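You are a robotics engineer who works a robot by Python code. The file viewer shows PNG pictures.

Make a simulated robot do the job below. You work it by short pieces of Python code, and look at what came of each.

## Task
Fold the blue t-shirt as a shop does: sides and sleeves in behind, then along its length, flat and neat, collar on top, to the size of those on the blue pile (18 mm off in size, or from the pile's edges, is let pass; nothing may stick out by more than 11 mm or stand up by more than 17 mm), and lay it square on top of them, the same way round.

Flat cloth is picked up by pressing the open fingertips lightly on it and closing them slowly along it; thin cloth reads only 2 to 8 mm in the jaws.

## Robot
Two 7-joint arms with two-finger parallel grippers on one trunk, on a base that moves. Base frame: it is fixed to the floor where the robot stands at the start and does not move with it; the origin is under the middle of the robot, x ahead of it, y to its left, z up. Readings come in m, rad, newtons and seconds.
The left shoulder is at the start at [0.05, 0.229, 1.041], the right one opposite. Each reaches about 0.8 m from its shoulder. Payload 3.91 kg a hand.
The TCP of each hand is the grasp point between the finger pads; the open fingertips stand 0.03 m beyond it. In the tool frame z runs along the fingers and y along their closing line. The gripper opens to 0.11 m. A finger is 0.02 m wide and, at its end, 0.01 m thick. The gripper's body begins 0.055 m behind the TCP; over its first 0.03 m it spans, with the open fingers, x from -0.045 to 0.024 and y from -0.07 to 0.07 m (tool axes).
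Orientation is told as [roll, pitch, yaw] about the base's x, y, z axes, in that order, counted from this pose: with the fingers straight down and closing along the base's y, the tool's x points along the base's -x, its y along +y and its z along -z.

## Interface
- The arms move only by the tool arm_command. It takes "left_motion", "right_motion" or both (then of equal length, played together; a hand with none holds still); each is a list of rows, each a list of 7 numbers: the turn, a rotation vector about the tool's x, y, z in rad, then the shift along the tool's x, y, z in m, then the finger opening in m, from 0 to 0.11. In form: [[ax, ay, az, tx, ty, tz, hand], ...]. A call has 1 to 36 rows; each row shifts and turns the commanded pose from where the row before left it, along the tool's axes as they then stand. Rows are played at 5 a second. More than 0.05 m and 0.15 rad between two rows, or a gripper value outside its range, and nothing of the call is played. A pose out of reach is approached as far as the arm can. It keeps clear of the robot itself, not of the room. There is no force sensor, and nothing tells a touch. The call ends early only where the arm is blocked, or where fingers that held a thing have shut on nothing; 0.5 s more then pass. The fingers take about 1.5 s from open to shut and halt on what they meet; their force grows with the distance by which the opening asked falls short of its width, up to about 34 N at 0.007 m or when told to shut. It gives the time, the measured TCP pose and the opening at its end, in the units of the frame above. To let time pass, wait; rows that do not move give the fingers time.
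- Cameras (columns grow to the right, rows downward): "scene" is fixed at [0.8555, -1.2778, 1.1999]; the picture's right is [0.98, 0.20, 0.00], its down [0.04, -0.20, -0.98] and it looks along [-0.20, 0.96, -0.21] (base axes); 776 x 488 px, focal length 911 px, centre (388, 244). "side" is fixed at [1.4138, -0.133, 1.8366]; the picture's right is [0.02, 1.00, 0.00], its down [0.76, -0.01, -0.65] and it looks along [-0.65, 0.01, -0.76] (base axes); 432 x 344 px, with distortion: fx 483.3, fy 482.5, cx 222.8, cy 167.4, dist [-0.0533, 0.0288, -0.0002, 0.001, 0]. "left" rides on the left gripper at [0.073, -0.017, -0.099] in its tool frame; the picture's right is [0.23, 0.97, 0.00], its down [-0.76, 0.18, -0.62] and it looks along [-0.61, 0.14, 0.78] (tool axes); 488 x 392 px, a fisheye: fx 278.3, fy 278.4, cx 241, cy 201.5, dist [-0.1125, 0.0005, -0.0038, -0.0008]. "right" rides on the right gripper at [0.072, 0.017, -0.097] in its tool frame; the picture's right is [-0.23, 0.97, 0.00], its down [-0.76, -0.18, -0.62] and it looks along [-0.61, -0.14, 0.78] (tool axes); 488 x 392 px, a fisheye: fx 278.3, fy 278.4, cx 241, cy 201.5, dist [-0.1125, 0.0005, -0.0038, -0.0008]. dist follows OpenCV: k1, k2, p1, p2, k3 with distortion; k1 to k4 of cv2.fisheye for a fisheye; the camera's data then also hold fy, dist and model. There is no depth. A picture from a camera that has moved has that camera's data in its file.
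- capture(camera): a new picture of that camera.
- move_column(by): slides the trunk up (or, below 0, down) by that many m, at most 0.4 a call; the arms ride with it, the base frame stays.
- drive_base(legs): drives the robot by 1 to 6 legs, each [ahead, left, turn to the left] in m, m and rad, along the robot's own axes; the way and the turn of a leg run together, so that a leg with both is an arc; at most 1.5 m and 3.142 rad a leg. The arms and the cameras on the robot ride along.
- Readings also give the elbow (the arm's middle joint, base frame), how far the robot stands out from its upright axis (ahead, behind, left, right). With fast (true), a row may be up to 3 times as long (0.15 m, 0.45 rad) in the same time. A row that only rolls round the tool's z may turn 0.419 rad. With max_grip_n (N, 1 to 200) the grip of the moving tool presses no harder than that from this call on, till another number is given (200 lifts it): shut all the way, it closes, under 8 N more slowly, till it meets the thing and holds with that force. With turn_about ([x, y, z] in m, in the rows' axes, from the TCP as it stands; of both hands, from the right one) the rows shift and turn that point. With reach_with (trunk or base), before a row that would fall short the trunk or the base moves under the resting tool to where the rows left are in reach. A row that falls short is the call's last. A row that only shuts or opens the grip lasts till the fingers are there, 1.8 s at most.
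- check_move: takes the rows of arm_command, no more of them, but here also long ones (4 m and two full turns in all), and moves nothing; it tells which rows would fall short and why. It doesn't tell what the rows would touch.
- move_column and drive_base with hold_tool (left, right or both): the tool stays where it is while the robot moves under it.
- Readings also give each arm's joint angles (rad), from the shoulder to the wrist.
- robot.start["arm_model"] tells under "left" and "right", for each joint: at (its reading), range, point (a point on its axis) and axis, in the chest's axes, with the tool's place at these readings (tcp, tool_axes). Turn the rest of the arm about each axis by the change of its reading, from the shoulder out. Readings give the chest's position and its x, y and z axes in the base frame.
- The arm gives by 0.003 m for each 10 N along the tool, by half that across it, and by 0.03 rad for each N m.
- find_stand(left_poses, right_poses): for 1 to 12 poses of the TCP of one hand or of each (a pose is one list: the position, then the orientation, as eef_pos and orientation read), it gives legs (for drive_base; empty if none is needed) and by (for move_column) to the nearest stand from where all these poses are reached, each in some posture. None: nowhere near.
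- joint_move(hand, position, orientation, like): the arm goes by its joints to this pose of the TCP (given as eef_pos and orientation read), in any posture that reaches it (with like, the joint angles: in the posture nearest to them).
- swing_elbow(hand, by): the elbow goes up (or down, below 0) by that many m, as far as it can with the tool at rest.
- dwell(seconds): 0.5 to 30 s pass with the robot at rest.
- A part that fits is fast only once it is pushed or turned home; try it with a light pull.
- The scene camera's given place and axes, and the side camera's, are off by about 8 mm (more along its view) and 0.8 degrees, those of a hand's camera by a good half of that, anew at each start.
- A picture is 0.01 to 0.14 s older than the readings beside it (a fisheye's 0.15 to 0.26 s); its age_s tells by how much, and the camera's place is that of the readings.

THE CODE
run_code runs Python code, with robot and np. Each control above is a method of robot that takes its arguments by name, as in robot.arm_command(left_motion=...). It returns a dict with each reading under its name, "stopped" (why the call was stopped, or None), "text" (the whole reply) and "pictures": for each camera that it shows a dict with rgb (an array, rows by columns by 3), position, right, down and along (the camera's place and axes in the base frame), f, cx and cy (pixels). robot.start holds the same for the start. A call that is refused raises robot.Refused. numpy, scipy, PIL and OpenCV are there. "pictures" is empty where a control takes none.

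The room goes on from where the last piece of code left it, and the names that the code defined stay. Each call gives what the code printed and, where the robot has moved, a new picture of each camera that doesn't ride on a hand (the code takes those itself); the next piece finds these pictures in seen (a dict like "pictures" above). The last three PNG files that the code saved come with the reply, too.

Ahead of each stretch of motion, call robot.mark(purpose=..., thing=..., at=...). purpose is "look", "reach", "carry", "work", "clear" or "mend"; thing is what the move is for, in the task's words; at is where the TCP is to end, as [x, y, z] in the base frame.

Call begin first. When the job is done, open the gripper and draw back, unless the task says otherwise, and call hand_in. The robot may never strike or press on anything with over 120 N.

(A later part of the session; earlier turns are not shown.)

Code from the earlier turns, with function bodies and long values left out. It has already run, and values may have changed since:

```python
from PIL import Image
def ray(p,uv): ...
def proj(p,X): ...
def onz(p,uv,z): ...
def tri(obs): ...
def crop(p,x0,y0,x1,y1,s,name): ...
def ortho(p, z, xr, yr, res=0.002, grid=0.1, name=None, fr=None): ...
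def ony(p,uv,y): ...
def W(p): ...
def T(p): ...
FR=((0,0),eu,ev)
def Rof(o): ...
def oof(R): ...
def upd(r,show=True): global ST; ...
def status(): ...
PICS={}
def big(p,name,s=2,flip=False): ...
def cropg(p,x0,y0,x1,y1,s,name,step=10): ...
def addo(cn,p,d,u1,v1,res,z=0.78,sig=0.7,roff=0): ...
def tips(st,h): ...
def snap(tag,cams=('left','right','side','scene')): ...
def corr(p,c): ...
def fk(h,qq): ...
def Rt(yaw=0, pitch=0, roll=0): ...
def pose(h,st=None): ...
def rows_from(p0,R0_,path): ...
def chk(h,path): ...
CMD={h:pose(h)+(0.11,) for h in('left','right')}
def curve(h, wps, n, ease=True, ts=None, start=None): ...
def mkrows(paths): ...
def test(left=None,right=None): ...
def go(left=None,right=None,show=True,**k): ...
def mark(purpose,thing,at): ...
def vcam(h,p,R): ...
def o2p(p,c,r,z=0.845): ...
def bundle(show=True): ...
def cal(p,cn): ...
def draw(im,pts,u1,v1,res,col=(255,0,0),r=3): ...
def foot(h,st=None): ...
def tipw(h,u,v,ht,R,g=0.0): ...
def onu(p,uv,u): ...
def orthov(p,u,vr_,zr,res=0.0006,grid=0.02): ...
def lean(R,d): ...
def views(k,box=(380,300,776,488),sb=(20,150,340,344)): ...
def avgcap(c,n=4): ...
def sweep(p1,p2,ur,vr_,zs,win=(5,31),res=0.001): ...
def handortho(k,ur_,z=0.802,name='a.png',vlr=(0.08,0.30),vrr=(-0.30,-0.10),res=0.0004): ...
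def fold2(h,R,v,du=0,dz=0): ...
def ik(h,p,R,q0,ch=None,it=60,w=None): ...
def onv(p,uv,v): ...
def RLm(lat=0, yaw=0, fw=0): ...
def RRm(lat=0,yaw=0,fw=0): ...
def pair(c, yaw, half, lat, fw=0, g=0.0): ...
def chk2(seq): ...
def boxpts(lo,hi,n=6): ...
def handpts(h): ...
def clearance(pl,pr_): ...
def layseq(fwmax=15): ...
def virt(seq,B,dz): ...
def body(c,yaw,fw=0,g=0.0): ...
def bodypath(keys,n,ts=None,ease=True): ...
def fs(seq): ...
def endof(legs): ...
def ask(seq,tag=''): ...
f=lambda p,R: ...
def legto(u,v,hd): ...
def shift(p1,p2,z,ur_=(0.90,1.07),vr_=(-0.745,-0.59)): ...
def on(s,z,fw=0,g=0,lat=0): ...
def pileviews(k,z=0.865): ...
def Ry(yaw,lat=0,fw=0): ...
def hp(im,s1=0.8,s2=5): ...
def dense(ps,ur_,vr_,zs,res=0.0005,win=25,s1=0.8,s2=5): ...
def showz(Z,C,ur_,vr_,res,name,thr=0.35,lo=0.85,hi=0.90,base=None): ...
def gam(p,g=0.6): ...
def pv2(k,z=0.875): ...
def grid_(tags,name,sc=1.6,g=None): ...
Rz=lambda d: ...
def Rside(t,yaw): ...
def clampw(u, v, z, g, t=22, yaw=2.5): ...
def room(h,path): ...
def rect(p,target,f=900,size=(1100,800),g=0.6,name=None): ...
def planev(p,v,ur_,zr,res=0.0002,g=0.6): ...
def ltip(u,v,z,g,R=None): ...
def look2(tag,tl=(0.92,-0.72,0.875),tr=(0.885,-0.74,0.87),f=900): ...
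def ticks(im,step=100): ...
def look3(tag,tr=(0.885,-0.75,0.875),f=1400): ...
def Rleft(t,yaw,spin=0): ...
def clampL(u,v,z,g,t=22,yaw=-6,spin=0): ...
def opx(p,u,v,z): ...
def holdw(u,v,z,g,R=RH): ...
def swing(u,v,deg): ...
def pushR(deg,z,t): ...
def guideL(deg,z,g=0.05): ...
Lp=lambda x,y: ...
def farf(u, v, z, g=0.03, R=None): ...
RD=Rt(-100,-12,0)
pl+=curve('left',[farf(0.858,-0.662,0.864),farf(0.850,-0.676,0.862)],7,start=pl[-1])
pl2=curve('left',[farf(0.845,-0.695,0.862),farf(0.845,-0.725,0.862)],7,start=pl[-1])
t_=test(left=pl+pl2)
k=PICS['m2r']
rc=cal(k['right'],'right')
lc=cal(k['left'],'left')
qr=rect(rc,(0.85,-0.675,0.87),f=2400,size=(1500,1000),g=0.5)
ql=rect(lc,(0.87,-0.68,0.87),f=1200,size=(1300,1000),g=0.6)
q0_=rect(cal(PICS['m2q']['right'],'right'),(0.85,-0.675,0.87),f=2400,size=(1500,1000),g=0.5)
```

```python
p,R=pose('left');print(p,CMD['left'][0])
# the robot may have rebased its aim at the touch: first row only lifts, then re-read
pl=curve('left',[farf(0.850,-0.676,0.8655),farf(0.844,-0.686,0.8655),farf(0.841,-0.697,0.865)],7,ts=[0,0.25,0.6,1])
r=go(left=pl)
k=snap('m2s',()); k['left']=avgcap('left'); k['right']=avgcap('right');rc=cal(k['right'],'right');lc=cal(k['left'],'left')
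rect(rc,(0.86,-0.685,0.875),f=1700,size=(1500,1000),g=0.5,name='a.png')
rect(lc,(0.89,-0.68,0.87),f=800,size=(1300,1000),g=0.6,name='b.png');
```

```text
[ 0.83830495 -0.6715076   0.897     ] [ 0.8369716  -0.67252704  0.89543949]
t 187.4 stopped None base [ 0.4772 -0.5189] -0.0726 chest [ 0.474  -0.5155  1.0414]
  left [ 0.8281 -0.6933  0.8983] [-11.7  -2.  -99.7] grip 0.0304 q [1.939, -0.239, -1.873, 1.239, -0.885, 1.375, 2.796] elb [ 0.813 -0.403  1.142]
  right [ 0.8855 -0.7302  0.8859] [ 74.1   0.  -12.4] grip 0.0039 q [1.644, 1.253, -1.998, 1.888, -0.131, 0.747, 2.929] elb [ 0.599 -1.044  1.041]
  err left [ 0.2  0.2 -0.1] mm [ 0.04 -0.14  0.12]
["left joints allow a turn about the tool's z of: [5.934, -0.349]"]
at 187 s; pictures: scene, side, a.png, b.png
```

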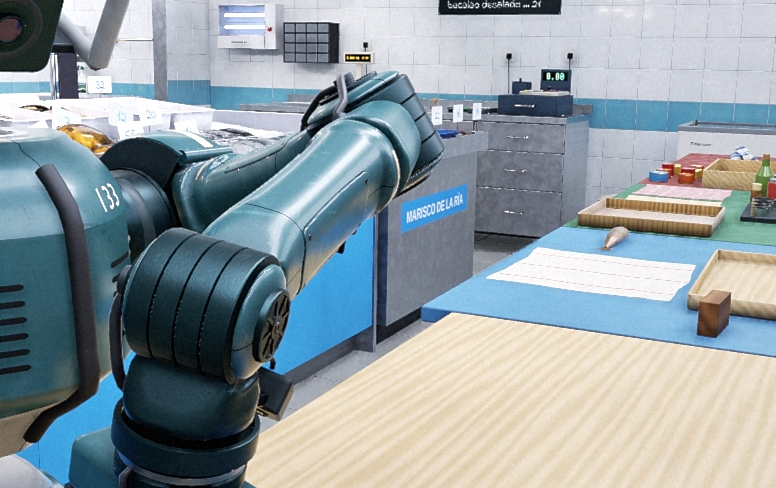

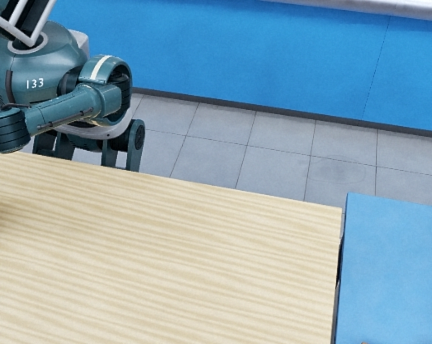

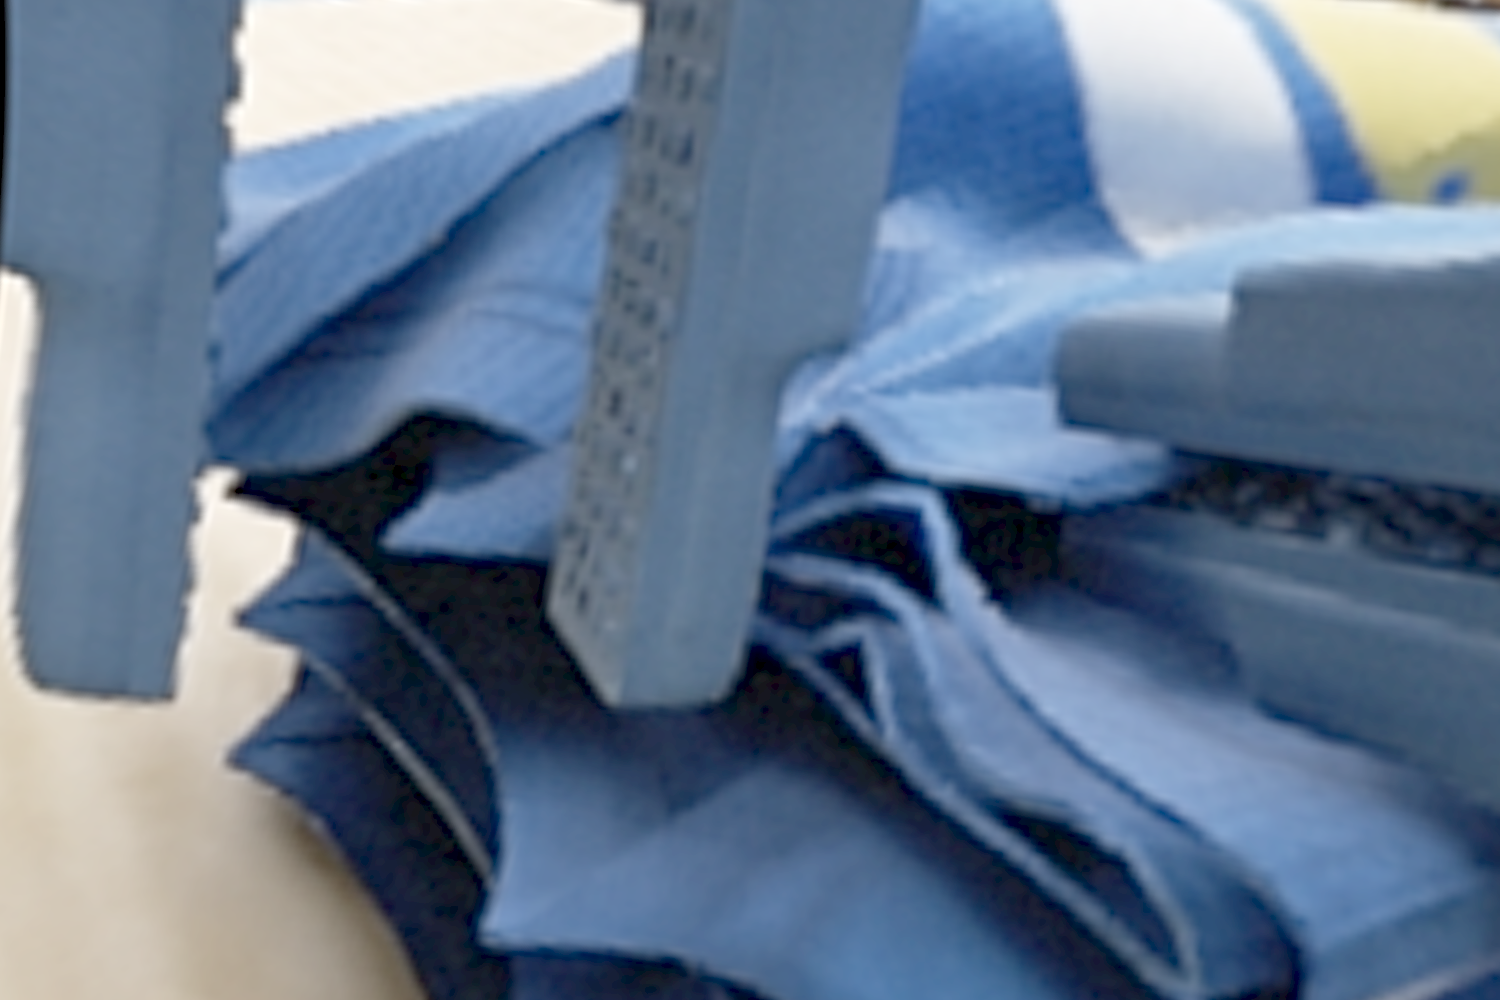

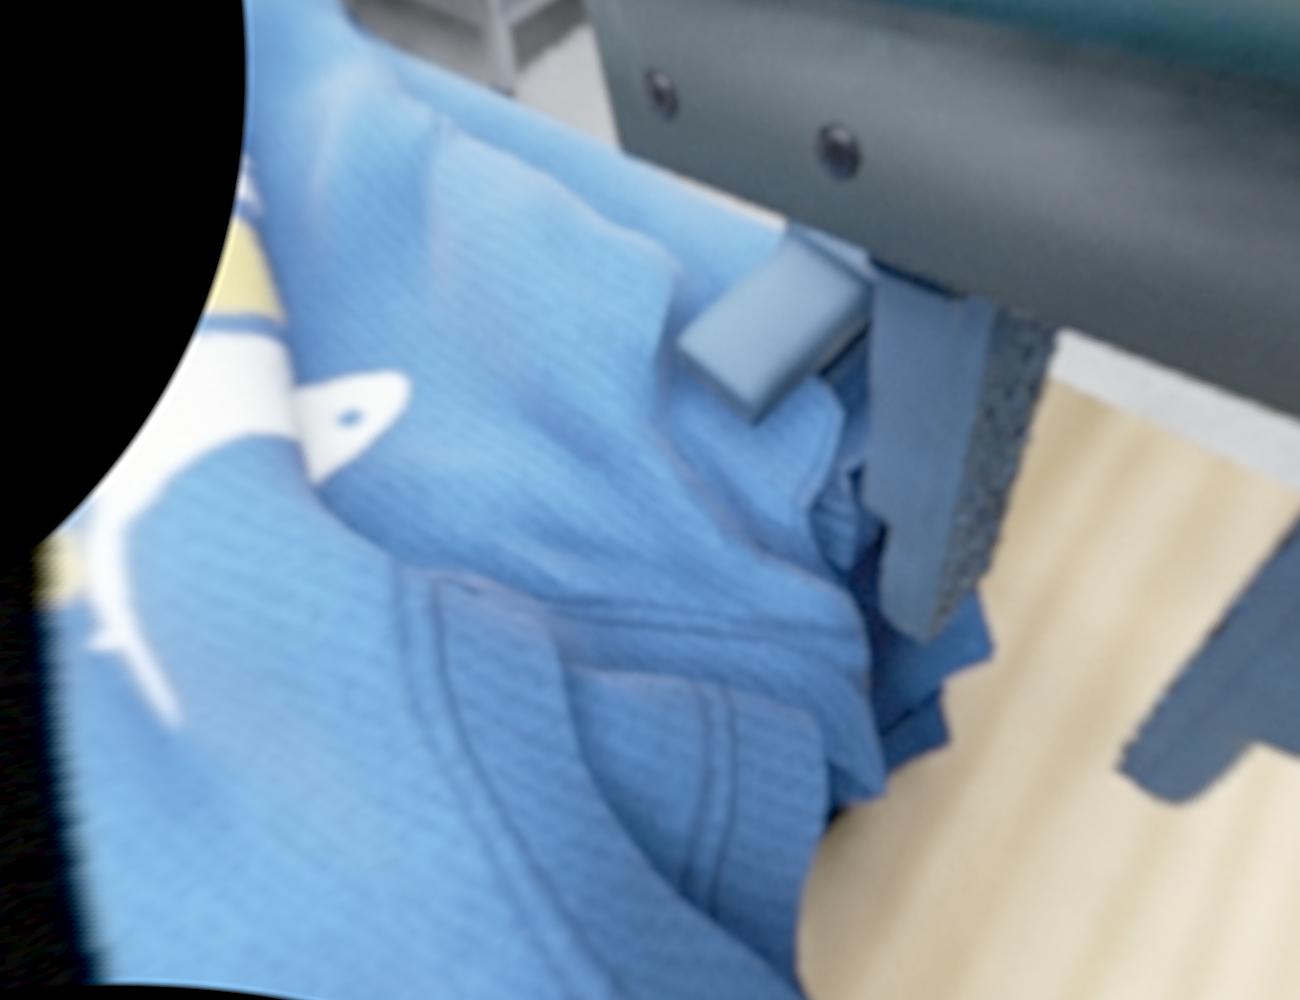

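```python
u,v=swing(0.881,-0.7655,-19);yw=2.5-19*0.8
pr_=curve('right',[clampw(u,v,0.884,0.0,16,yw),clampw(u-0.001,v-0.003,0.885,0.016,16,yw),clampw(u-0.006,v-0.03,0.886,0.02,16,yw),clampw(0.88,-0.785,0.89,0.02,14,-8)],14,ts=[0,0.2,0.45,0.7,1],ease=False)
pl=curve('left',[farf(0.845,-0.69,0.90),ltip(0.872,-0.668,0.925,0.04,Rt(-125,-4))],14)
t_=test(left=pl,right=pr_);print(t_,clearance(pl,pr_))
if t_.startswith('every'):
    mark('clear','blue t-shirt, right side fold',pr_[-1][0])
    r=go(left=pl,right=pr_)
    k=snap('m2t',()); k['left']=avgcap('left'); k['right']=avgcap('right');rc=cal(k['right'],'right');lc=cal(k['left'],'left')
    qr=rect(rc,(0.885,-0.69,0.88),f=1700,size=(1500,900),g=0.5);Image.fromarray(ticks(qr['rgb'])).save('a.png')
    Image.fromarray(ortho(lc,0.88,(0.81,1.09),(-0.79,-0.53),res=0.00025,fr=FR,grid=0.02)).save('b.png')
```

```text
every row is in reach [0.006, 0.005, 0.008, 0.006, 0.003, 0.002, 0.006, 0.006, 0.009, 0.018, 0.03, 0.043, 0.057, 0.072]
t 190.6 stopped None base [ 0.4772 -0.5189] -0.0726 chest [ 0.4739 -0.5155  1.0414]
  left [ 0.8742 -0.6677  0.9549] [  -3.    -2.1 -125. ] grip 0.0393 q [2.012, -0.152, -1.794, 1.23, -0.998, 1.477, 2.33] elb [ 0.812 -0.378  1.167]
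  right [ 0.8768 -0.8111  0.9081] [75.8  0.1 -7.9] grip 0.0184 q [1.674, 1.351, -1.969, 1.702, -0.152, 1.114, 2.93] elb [ 0.57  -1.051  1.042]
  err left [ 0.1  0.3 -0. ] mm [ 0.   -0.3  -0.05]
  err right [0.5 0.4 1.1] mm [-0.18  0.14  0.11]
["left joints allow a turn about the tool's z of: [5.411, -0.873]", "right joints allow a turn about the tool's z of: [0.175, -6.109]"]
at 191 s; pictures: scene, side, a.png, b.png
```

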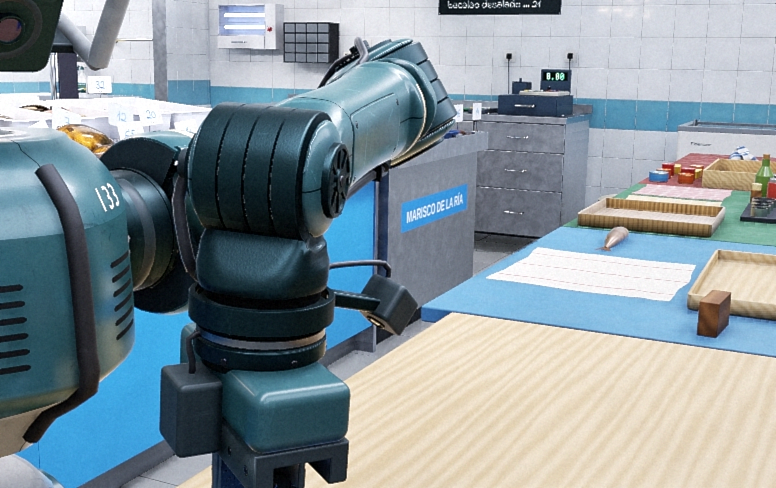

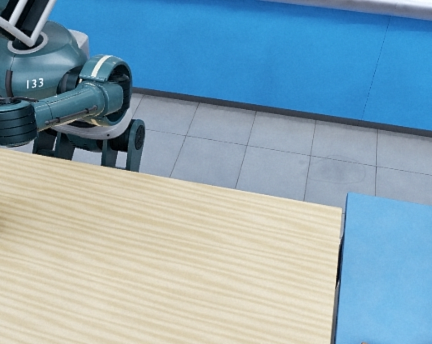

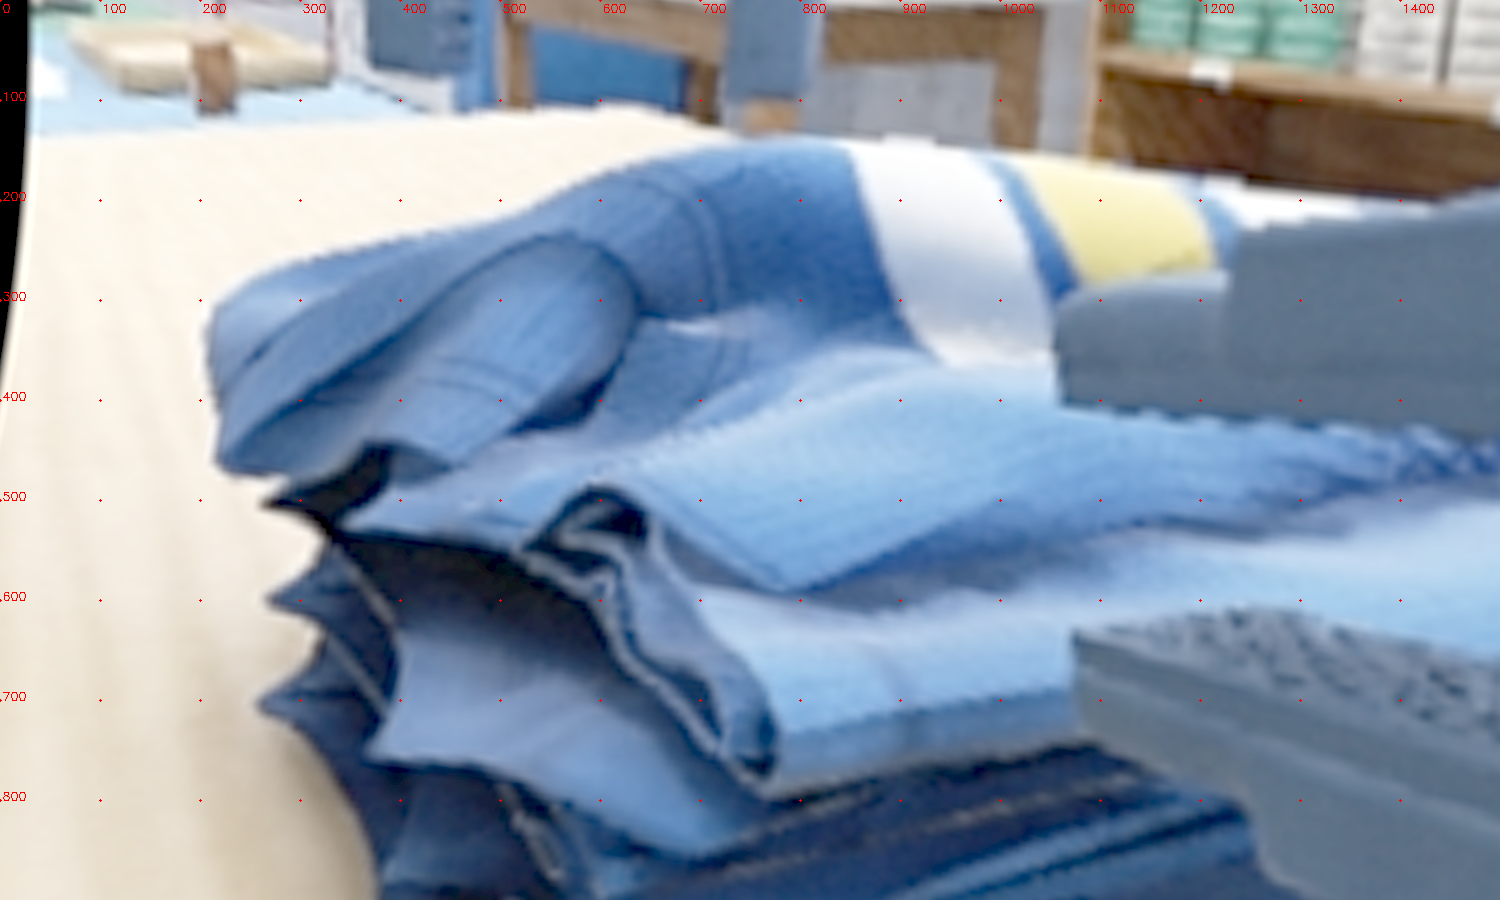

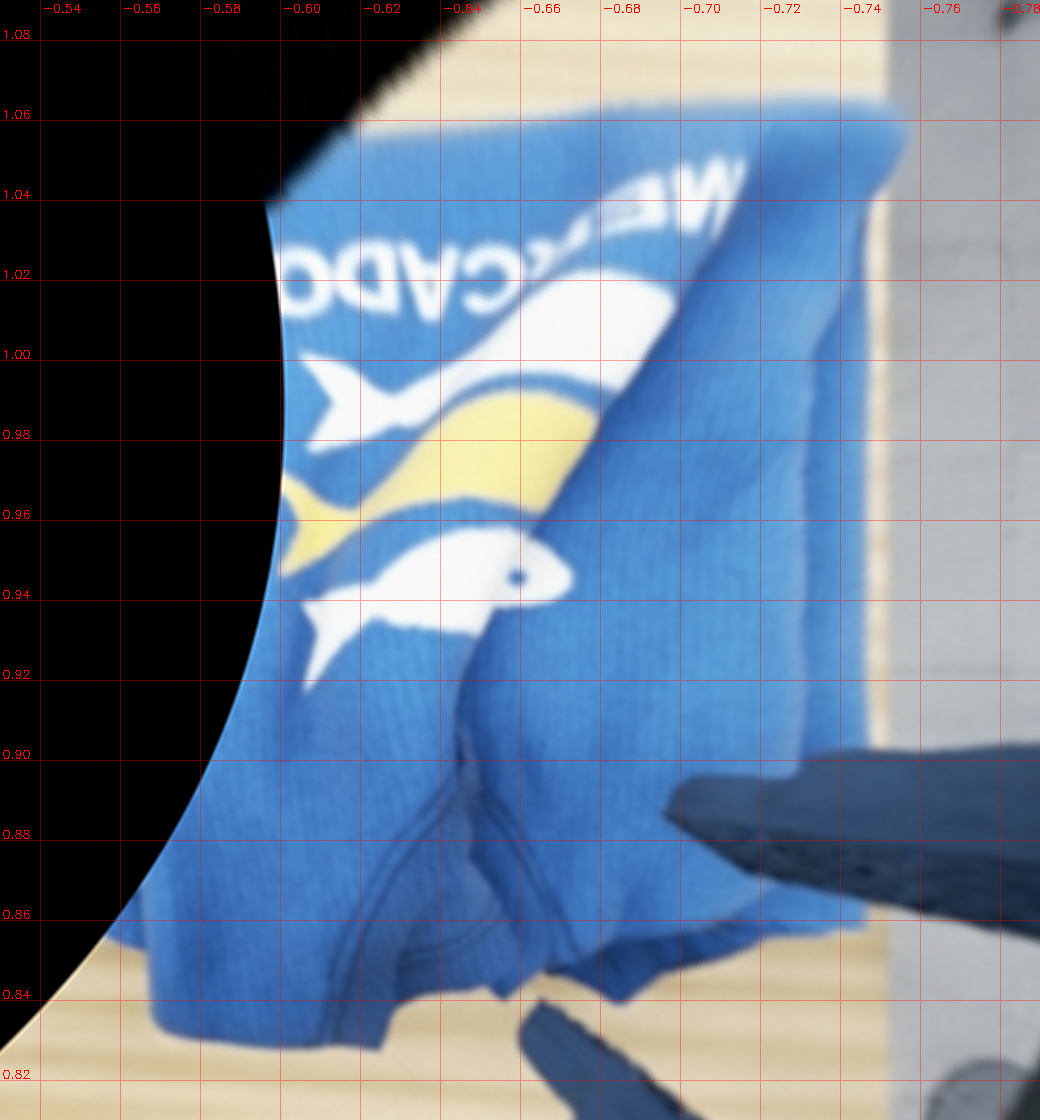

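```python
k=PICS['m2t'];k['left']=avgcap('left',8);k['right']=avgcap('right',8);rc=cal(k['right'],'right');lc=cal(k['left'],'left')
qr=rect(rc,(0.85,-0.66,0.875),f=2800,size=(1300,800),g=0.5)
ol=ortho(lc,0.872,(0.81,0.93),(-0.74,-0.58),res=0.00013,fr=FR,grid=0.01)
Image.fromarray(ticks(qr['rgb'])).save('a.png');Image.fromarray((255*(ol/255.)**0.6).astype(np.uint8)).save('b.png')
print(T(lc['position']),T(rc['position']))
```

```text
[ 0.9102631  -0.60208226  1.05105366] [ 0.78591932 -0.89500354  0.95436029]
at 191 s; pictures: a.png, b.png
```

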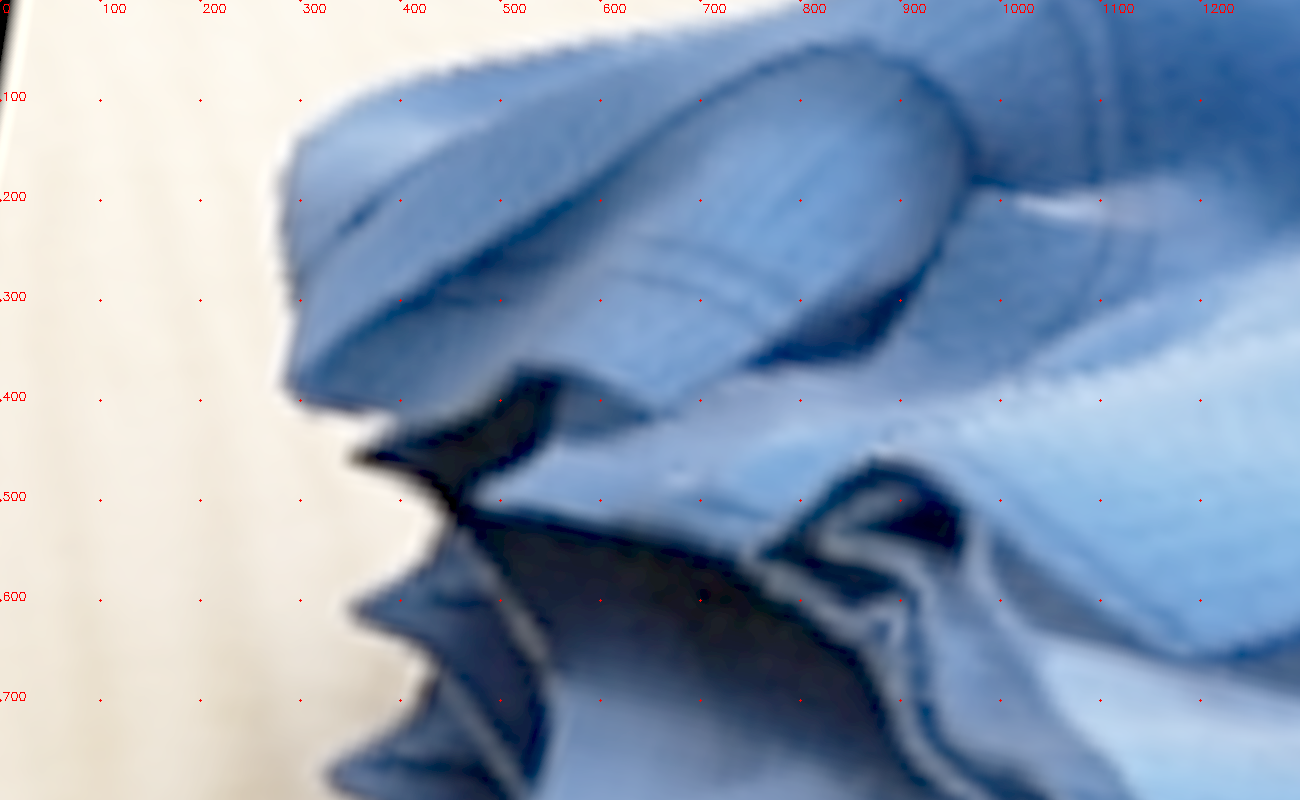

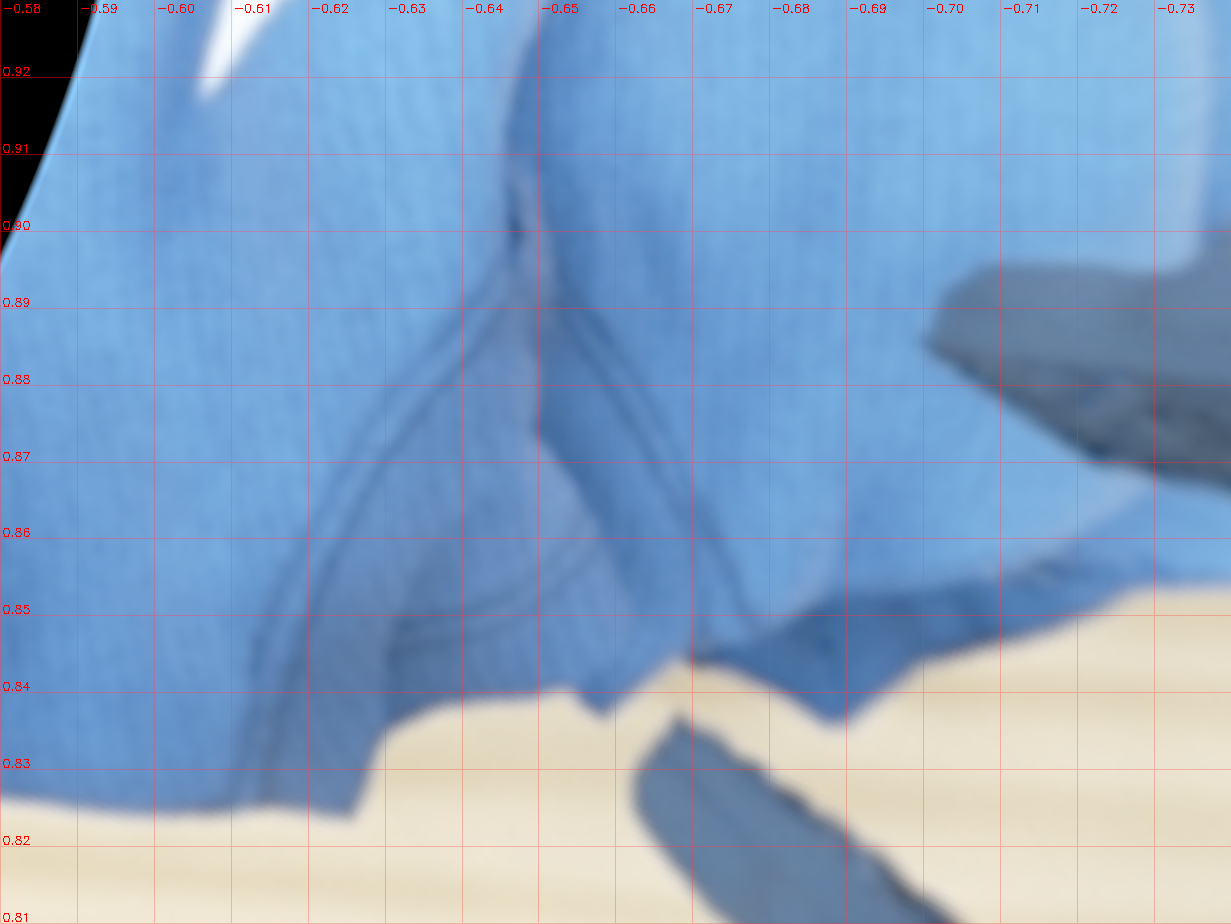

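```python
RB=Rt(-180,12,0)
pl=curve('left',[ltip(0.94,-0.63,0.94,0.045,Rt(-152,4)),ltip(1.0,-0.602,0.925,0.045,RB)],13)
pl2=curve('left',[ltip(1.015,-0.60,0.868,0.045,RB),ltip(1.045,-0.597,0.868,0.045,RB)],8,start=pl[-1])
t_=test(left=pl+pl2);print(t_)
if t_.startswith('every'):
    mark('mend','blue t-shirt, top layer',pl[-1][0])
    r=go(left=pl)
    k=snap('m2u',()); k['left']=avgcap('left'); k['right']=avgcap('right');rc=cal(k['right'],'right');lc=cal(k['left'],'left')
    Image.fromarray(gam(k['left'],0.8)['rgb']).resize((1220,980),Image.BICUBIC).save('a.png')
    Image.fromarray(ortho(lc,0.872,(0.80,1.10),(-0.79,-0.52),res=0.00028,fr=FR,grid=0.02)).save('b.png');print(T(lc['position']))
```

```text
every row is in reach
t 193.7 stopped None base [ 0.4772 -0.5189] -0.0726 chest [ 0.474  -0.5156  1.0414]
  left [ 0.9941 -0.6021  0.9548] [ -0.2  12.3 180. ] grip 0.0453 q [1.957, 0.009, -1.817, 1.199, -1.326, 1.428, 1.223] elb [ 0.829 -0.329  1.153]
  right [ 0.877  -0.8106  0.9081] [75.8  0.1 -7.9] grip 0.0184 q [1.674, 1.349, -1.969, 1.702, -0.152, 1.112, 2.93] elb [ 0.57  -1.051  1.042]
  err left [ 0.3 -0.1  0.5] mm [ 0.22 -0.26  0.04]
["left joints allow a turn about the tool's z of: [4.189, -2.094]"]
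[ 1.04185278 -0.58942973  1.06585656]
at 194 s; pictures: scene, side, a.png, b.png
```

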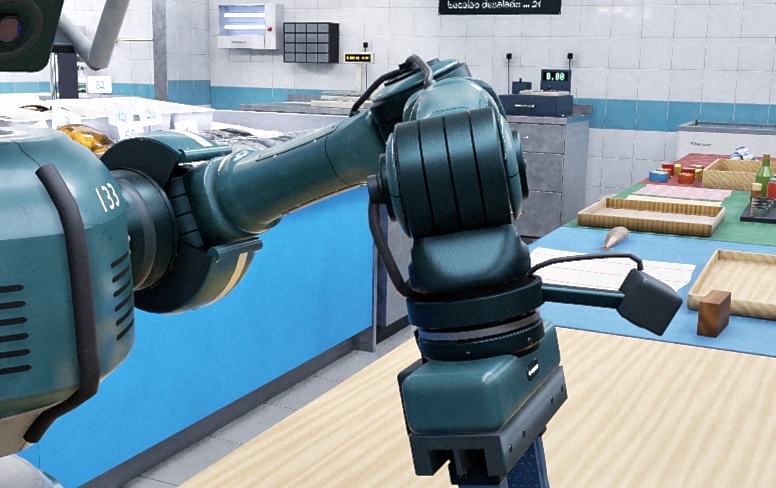

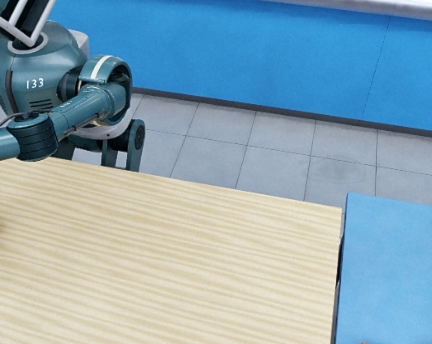

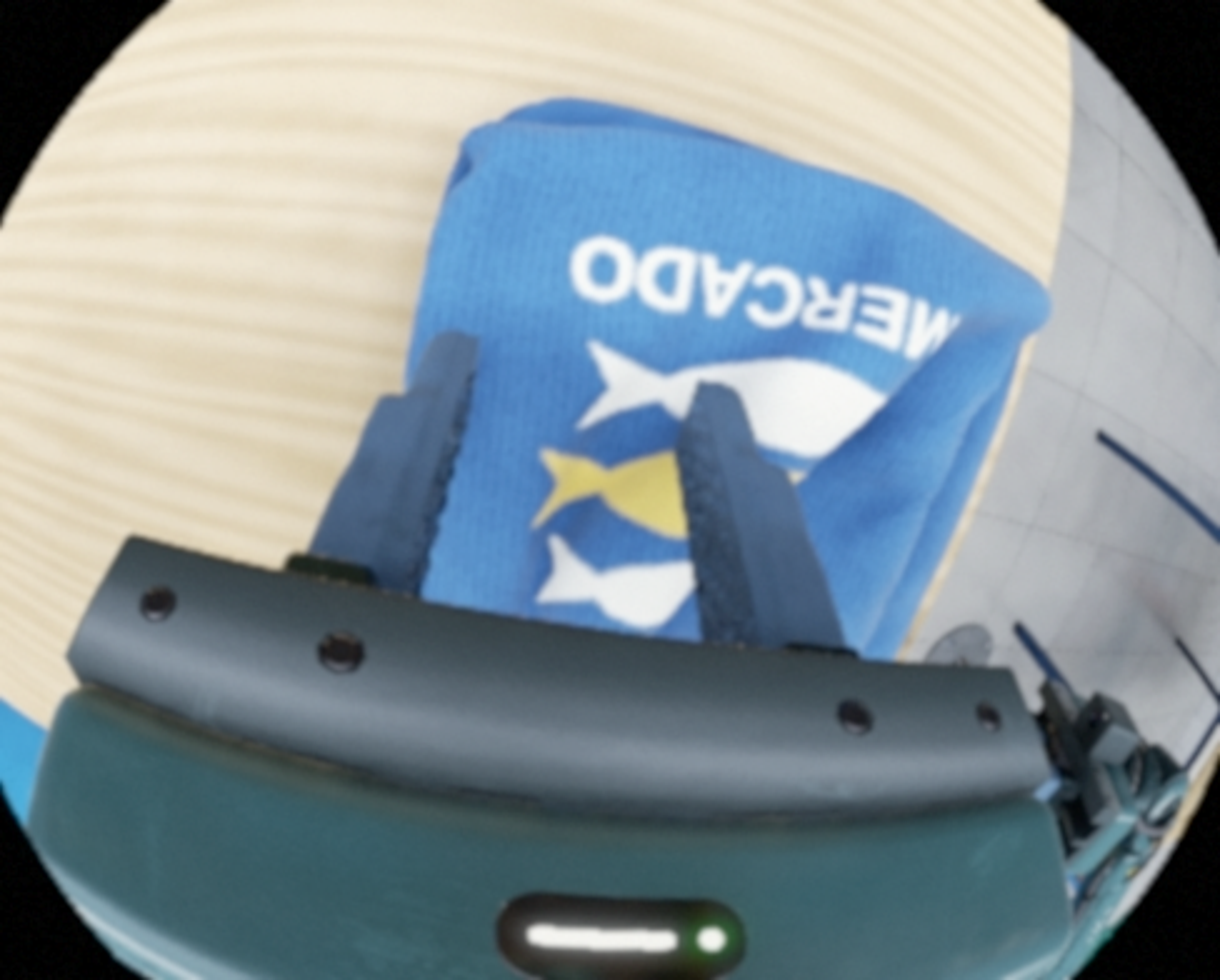

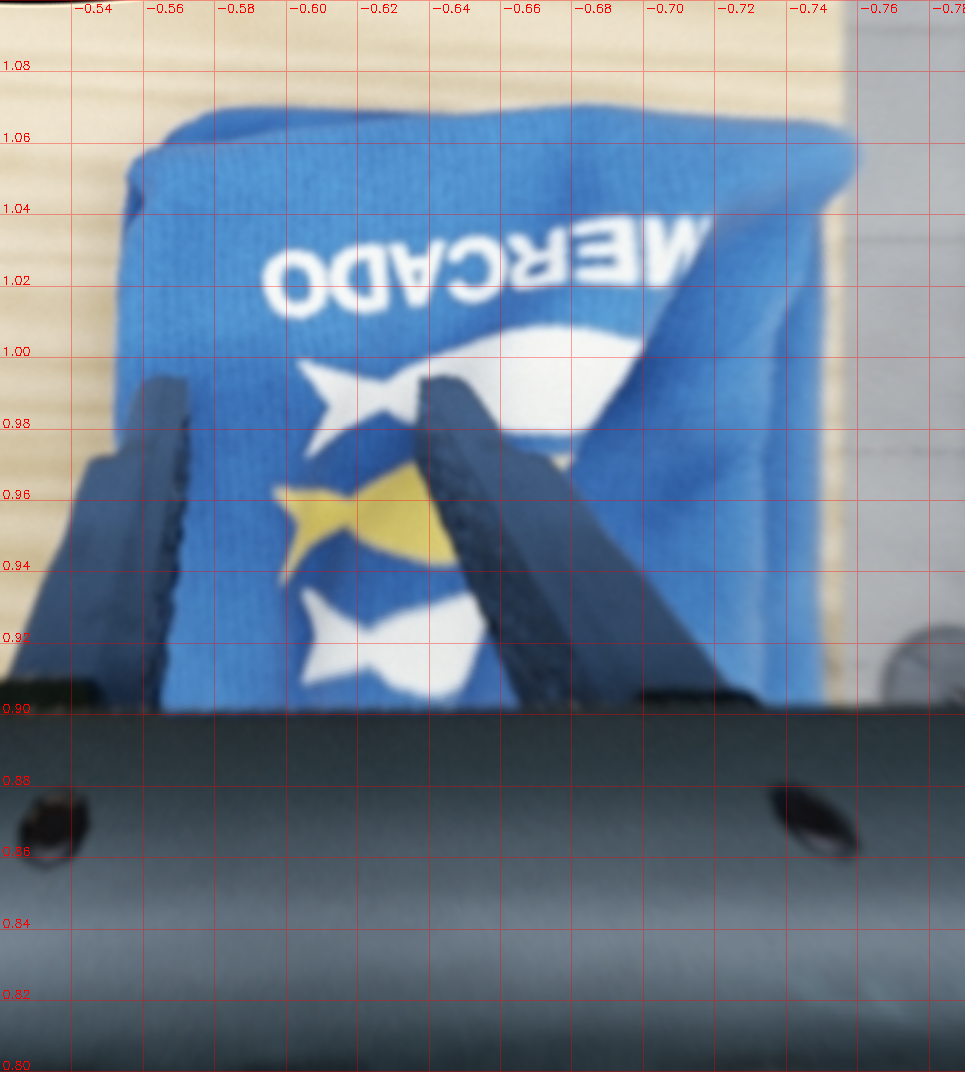

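```python
pl=curve('left',[ltip(1.008,-0.600,0.89,0.034,RB),ltip(1.012,-0.600,0.8695,0.034,RB)],6)
pl+=curve('left',[ltip(1.036,-0.599,0.8695,0.034,RB)],7,start=pl[-1])
t_=test(left=pl);print(t_)
if t_.startswith('every'):
    mark('mend','blue t-shirt, top layer',pl[-1][0])
    r=go(left=pl)
    k=snap('m2v',()); k['left']=avgcap('left'); k['right']=avgcap('right');rc=cal(k['right'],'right');lc=cal(k['left'],'left')
    qr=rect(rc,(0.885,-0.67,0.88),f=1500,size=(1500,900),g=0.5);Image.fromarray(ticks(qr['rgb'])).save('a.png')
    Image.fromarray(ortho(lc,0.872,(0.92,1.10),(-0.79,-0.52),res=0.00028,fr=FR,grid=0.02)).save('b.png');print(T(lc['position']))
```

```text
every row is in reach
t 196.6 stopped None base [ 0.4772 -0.5189] -0.0726 chest [ 0.4739 -0.5155  1.0414]
  left [ 1.0294 -0.5985  0.8997] [ -0.2  12.2 179.9] grip 0.0338 q [1.836, -0.026, -1.869, 1.068, -1.386, 1.351, 1.138] elb [ 0.839 -0.34   1.117]
  right [ 0.8769 -0.8105  0.9082] [75.8  0.1 -7.9] grip 0.0184 q [1.674, 1.349, -1.969, 1.702, -0.152, 1.112, 2.93] elb [ 0.57  -1.051  1.042]
  err left [-0.4  0.5  0.9] mm [ 0.22 -0.2  -0.02]
["left joints allow a turn about the tool's z of: [4.014, -1.92]"]
[ 1.07723503 -0.58601057  1.01065869]
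at 200 s; pictures: scene, side, a.png, b.png
```

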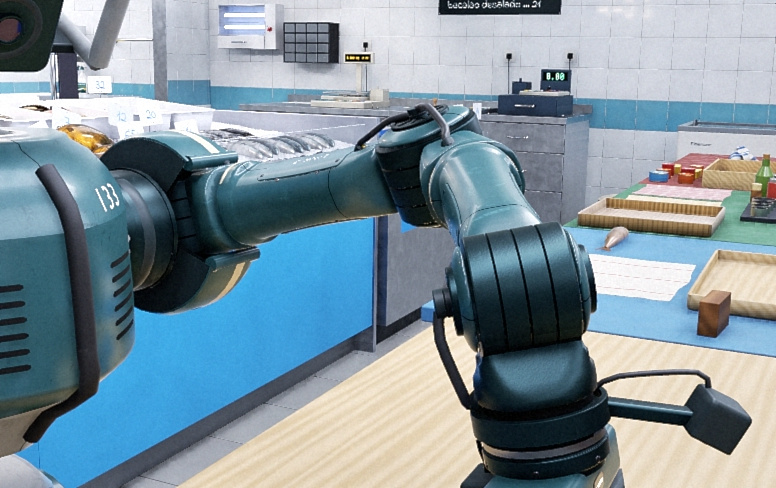

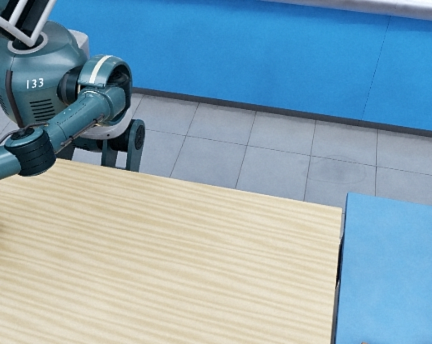

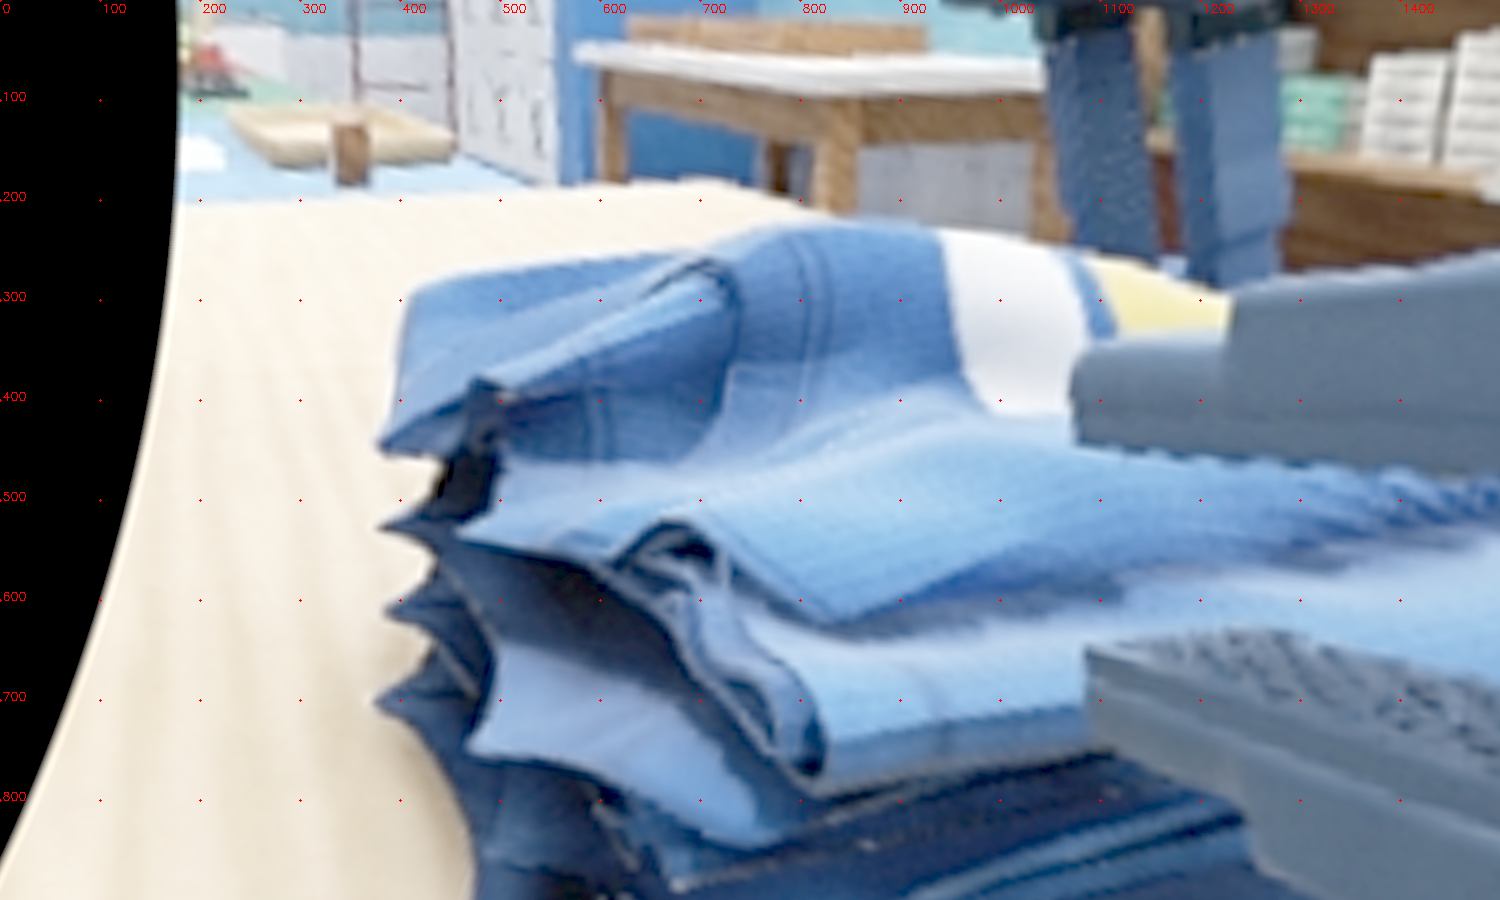

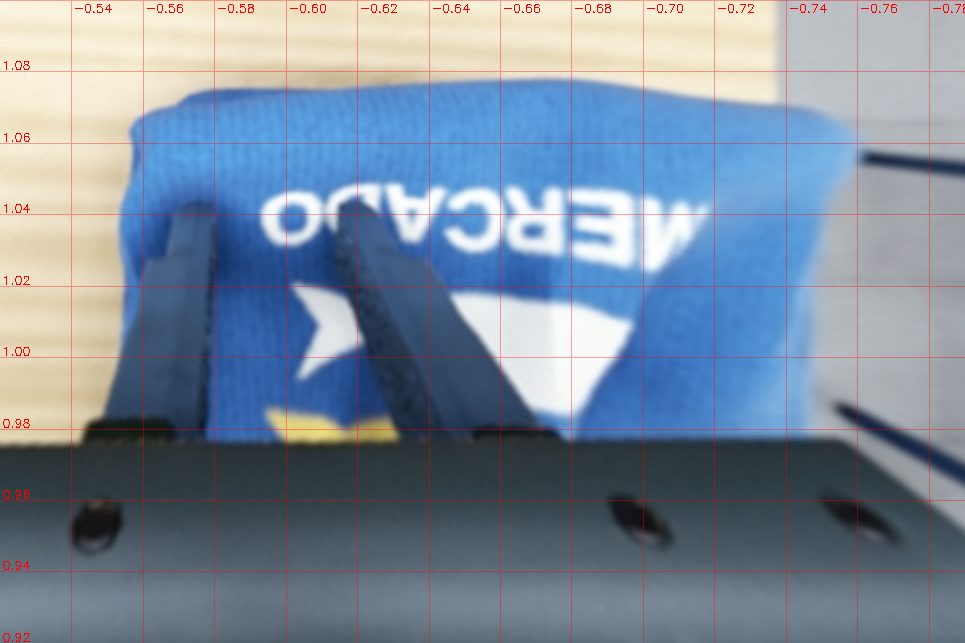

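```python
RC=Rt(-186)
pl=curve('left',[ltip(1.034,-0.599,0.90,0.036,RB),ltip(0.97,-0.61,0.935,0.045,Rt(-183,6)),ltip(0.903,-0.622,0.925,0.05,RC)],13)
t_=test(left=pl);print(t_)
if t_.startswith('every'):
    mark('mend','blue t-shirt, collar',pl[-1][0])
    r=go(left=pl)
    k=snap('m2w',()); k['left']=avgcap('left'); k['right']=avgcap('right');rc=cal(k['right'],'right');lc=cal(k['left'],'left')
    qr=rect(rc,(0.885,-0.67,0.88),f=1900,size=(1500,900),g=0.5);Image.fromarray(ticks(qr['rgb'])).save('a.png')
    Image.fromarray(ortho(lc,0.885,(0.81,1.02),(-0.77,-0.52),res=0.0002,fr=FR,grid=0.02)).save('b.png');print(T(lc['position']))
```

```text
every row is in reach
t 202.9 stopped None base [ 0.4772 -0.5189] -0.0726 chest [ 0.4742 -0.5155  1.0407]
  left [ 0.9027 -0.6218  0.9548] [ -0.3   0.3 174. ] grip 0.0499 q [1.965, 0.002, -1.738, 1.353, -1.155, 1.508, 1.276] elb [ 0.826 -0.332  1.157]
  right [ 0.877  -0.8106  0.9081] [75.8  0.1 -7.9] grip 0.0184 q [1.676, 1.351, -1.969, 1.702, -0.152, 1.114, 2.932] elb [ 0.57  -1.051  1.042]
  err left [-0.3  0.2 -0.2] mm [ 0.25 -0.37  0.03]
["left joints allow a turn about the tool's z of: [4.363, -2.269]"]
[ 0.97349281 -0.61674835  1.05357849]
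at 203 s; pictures: scene, side, a.png, b.png
```

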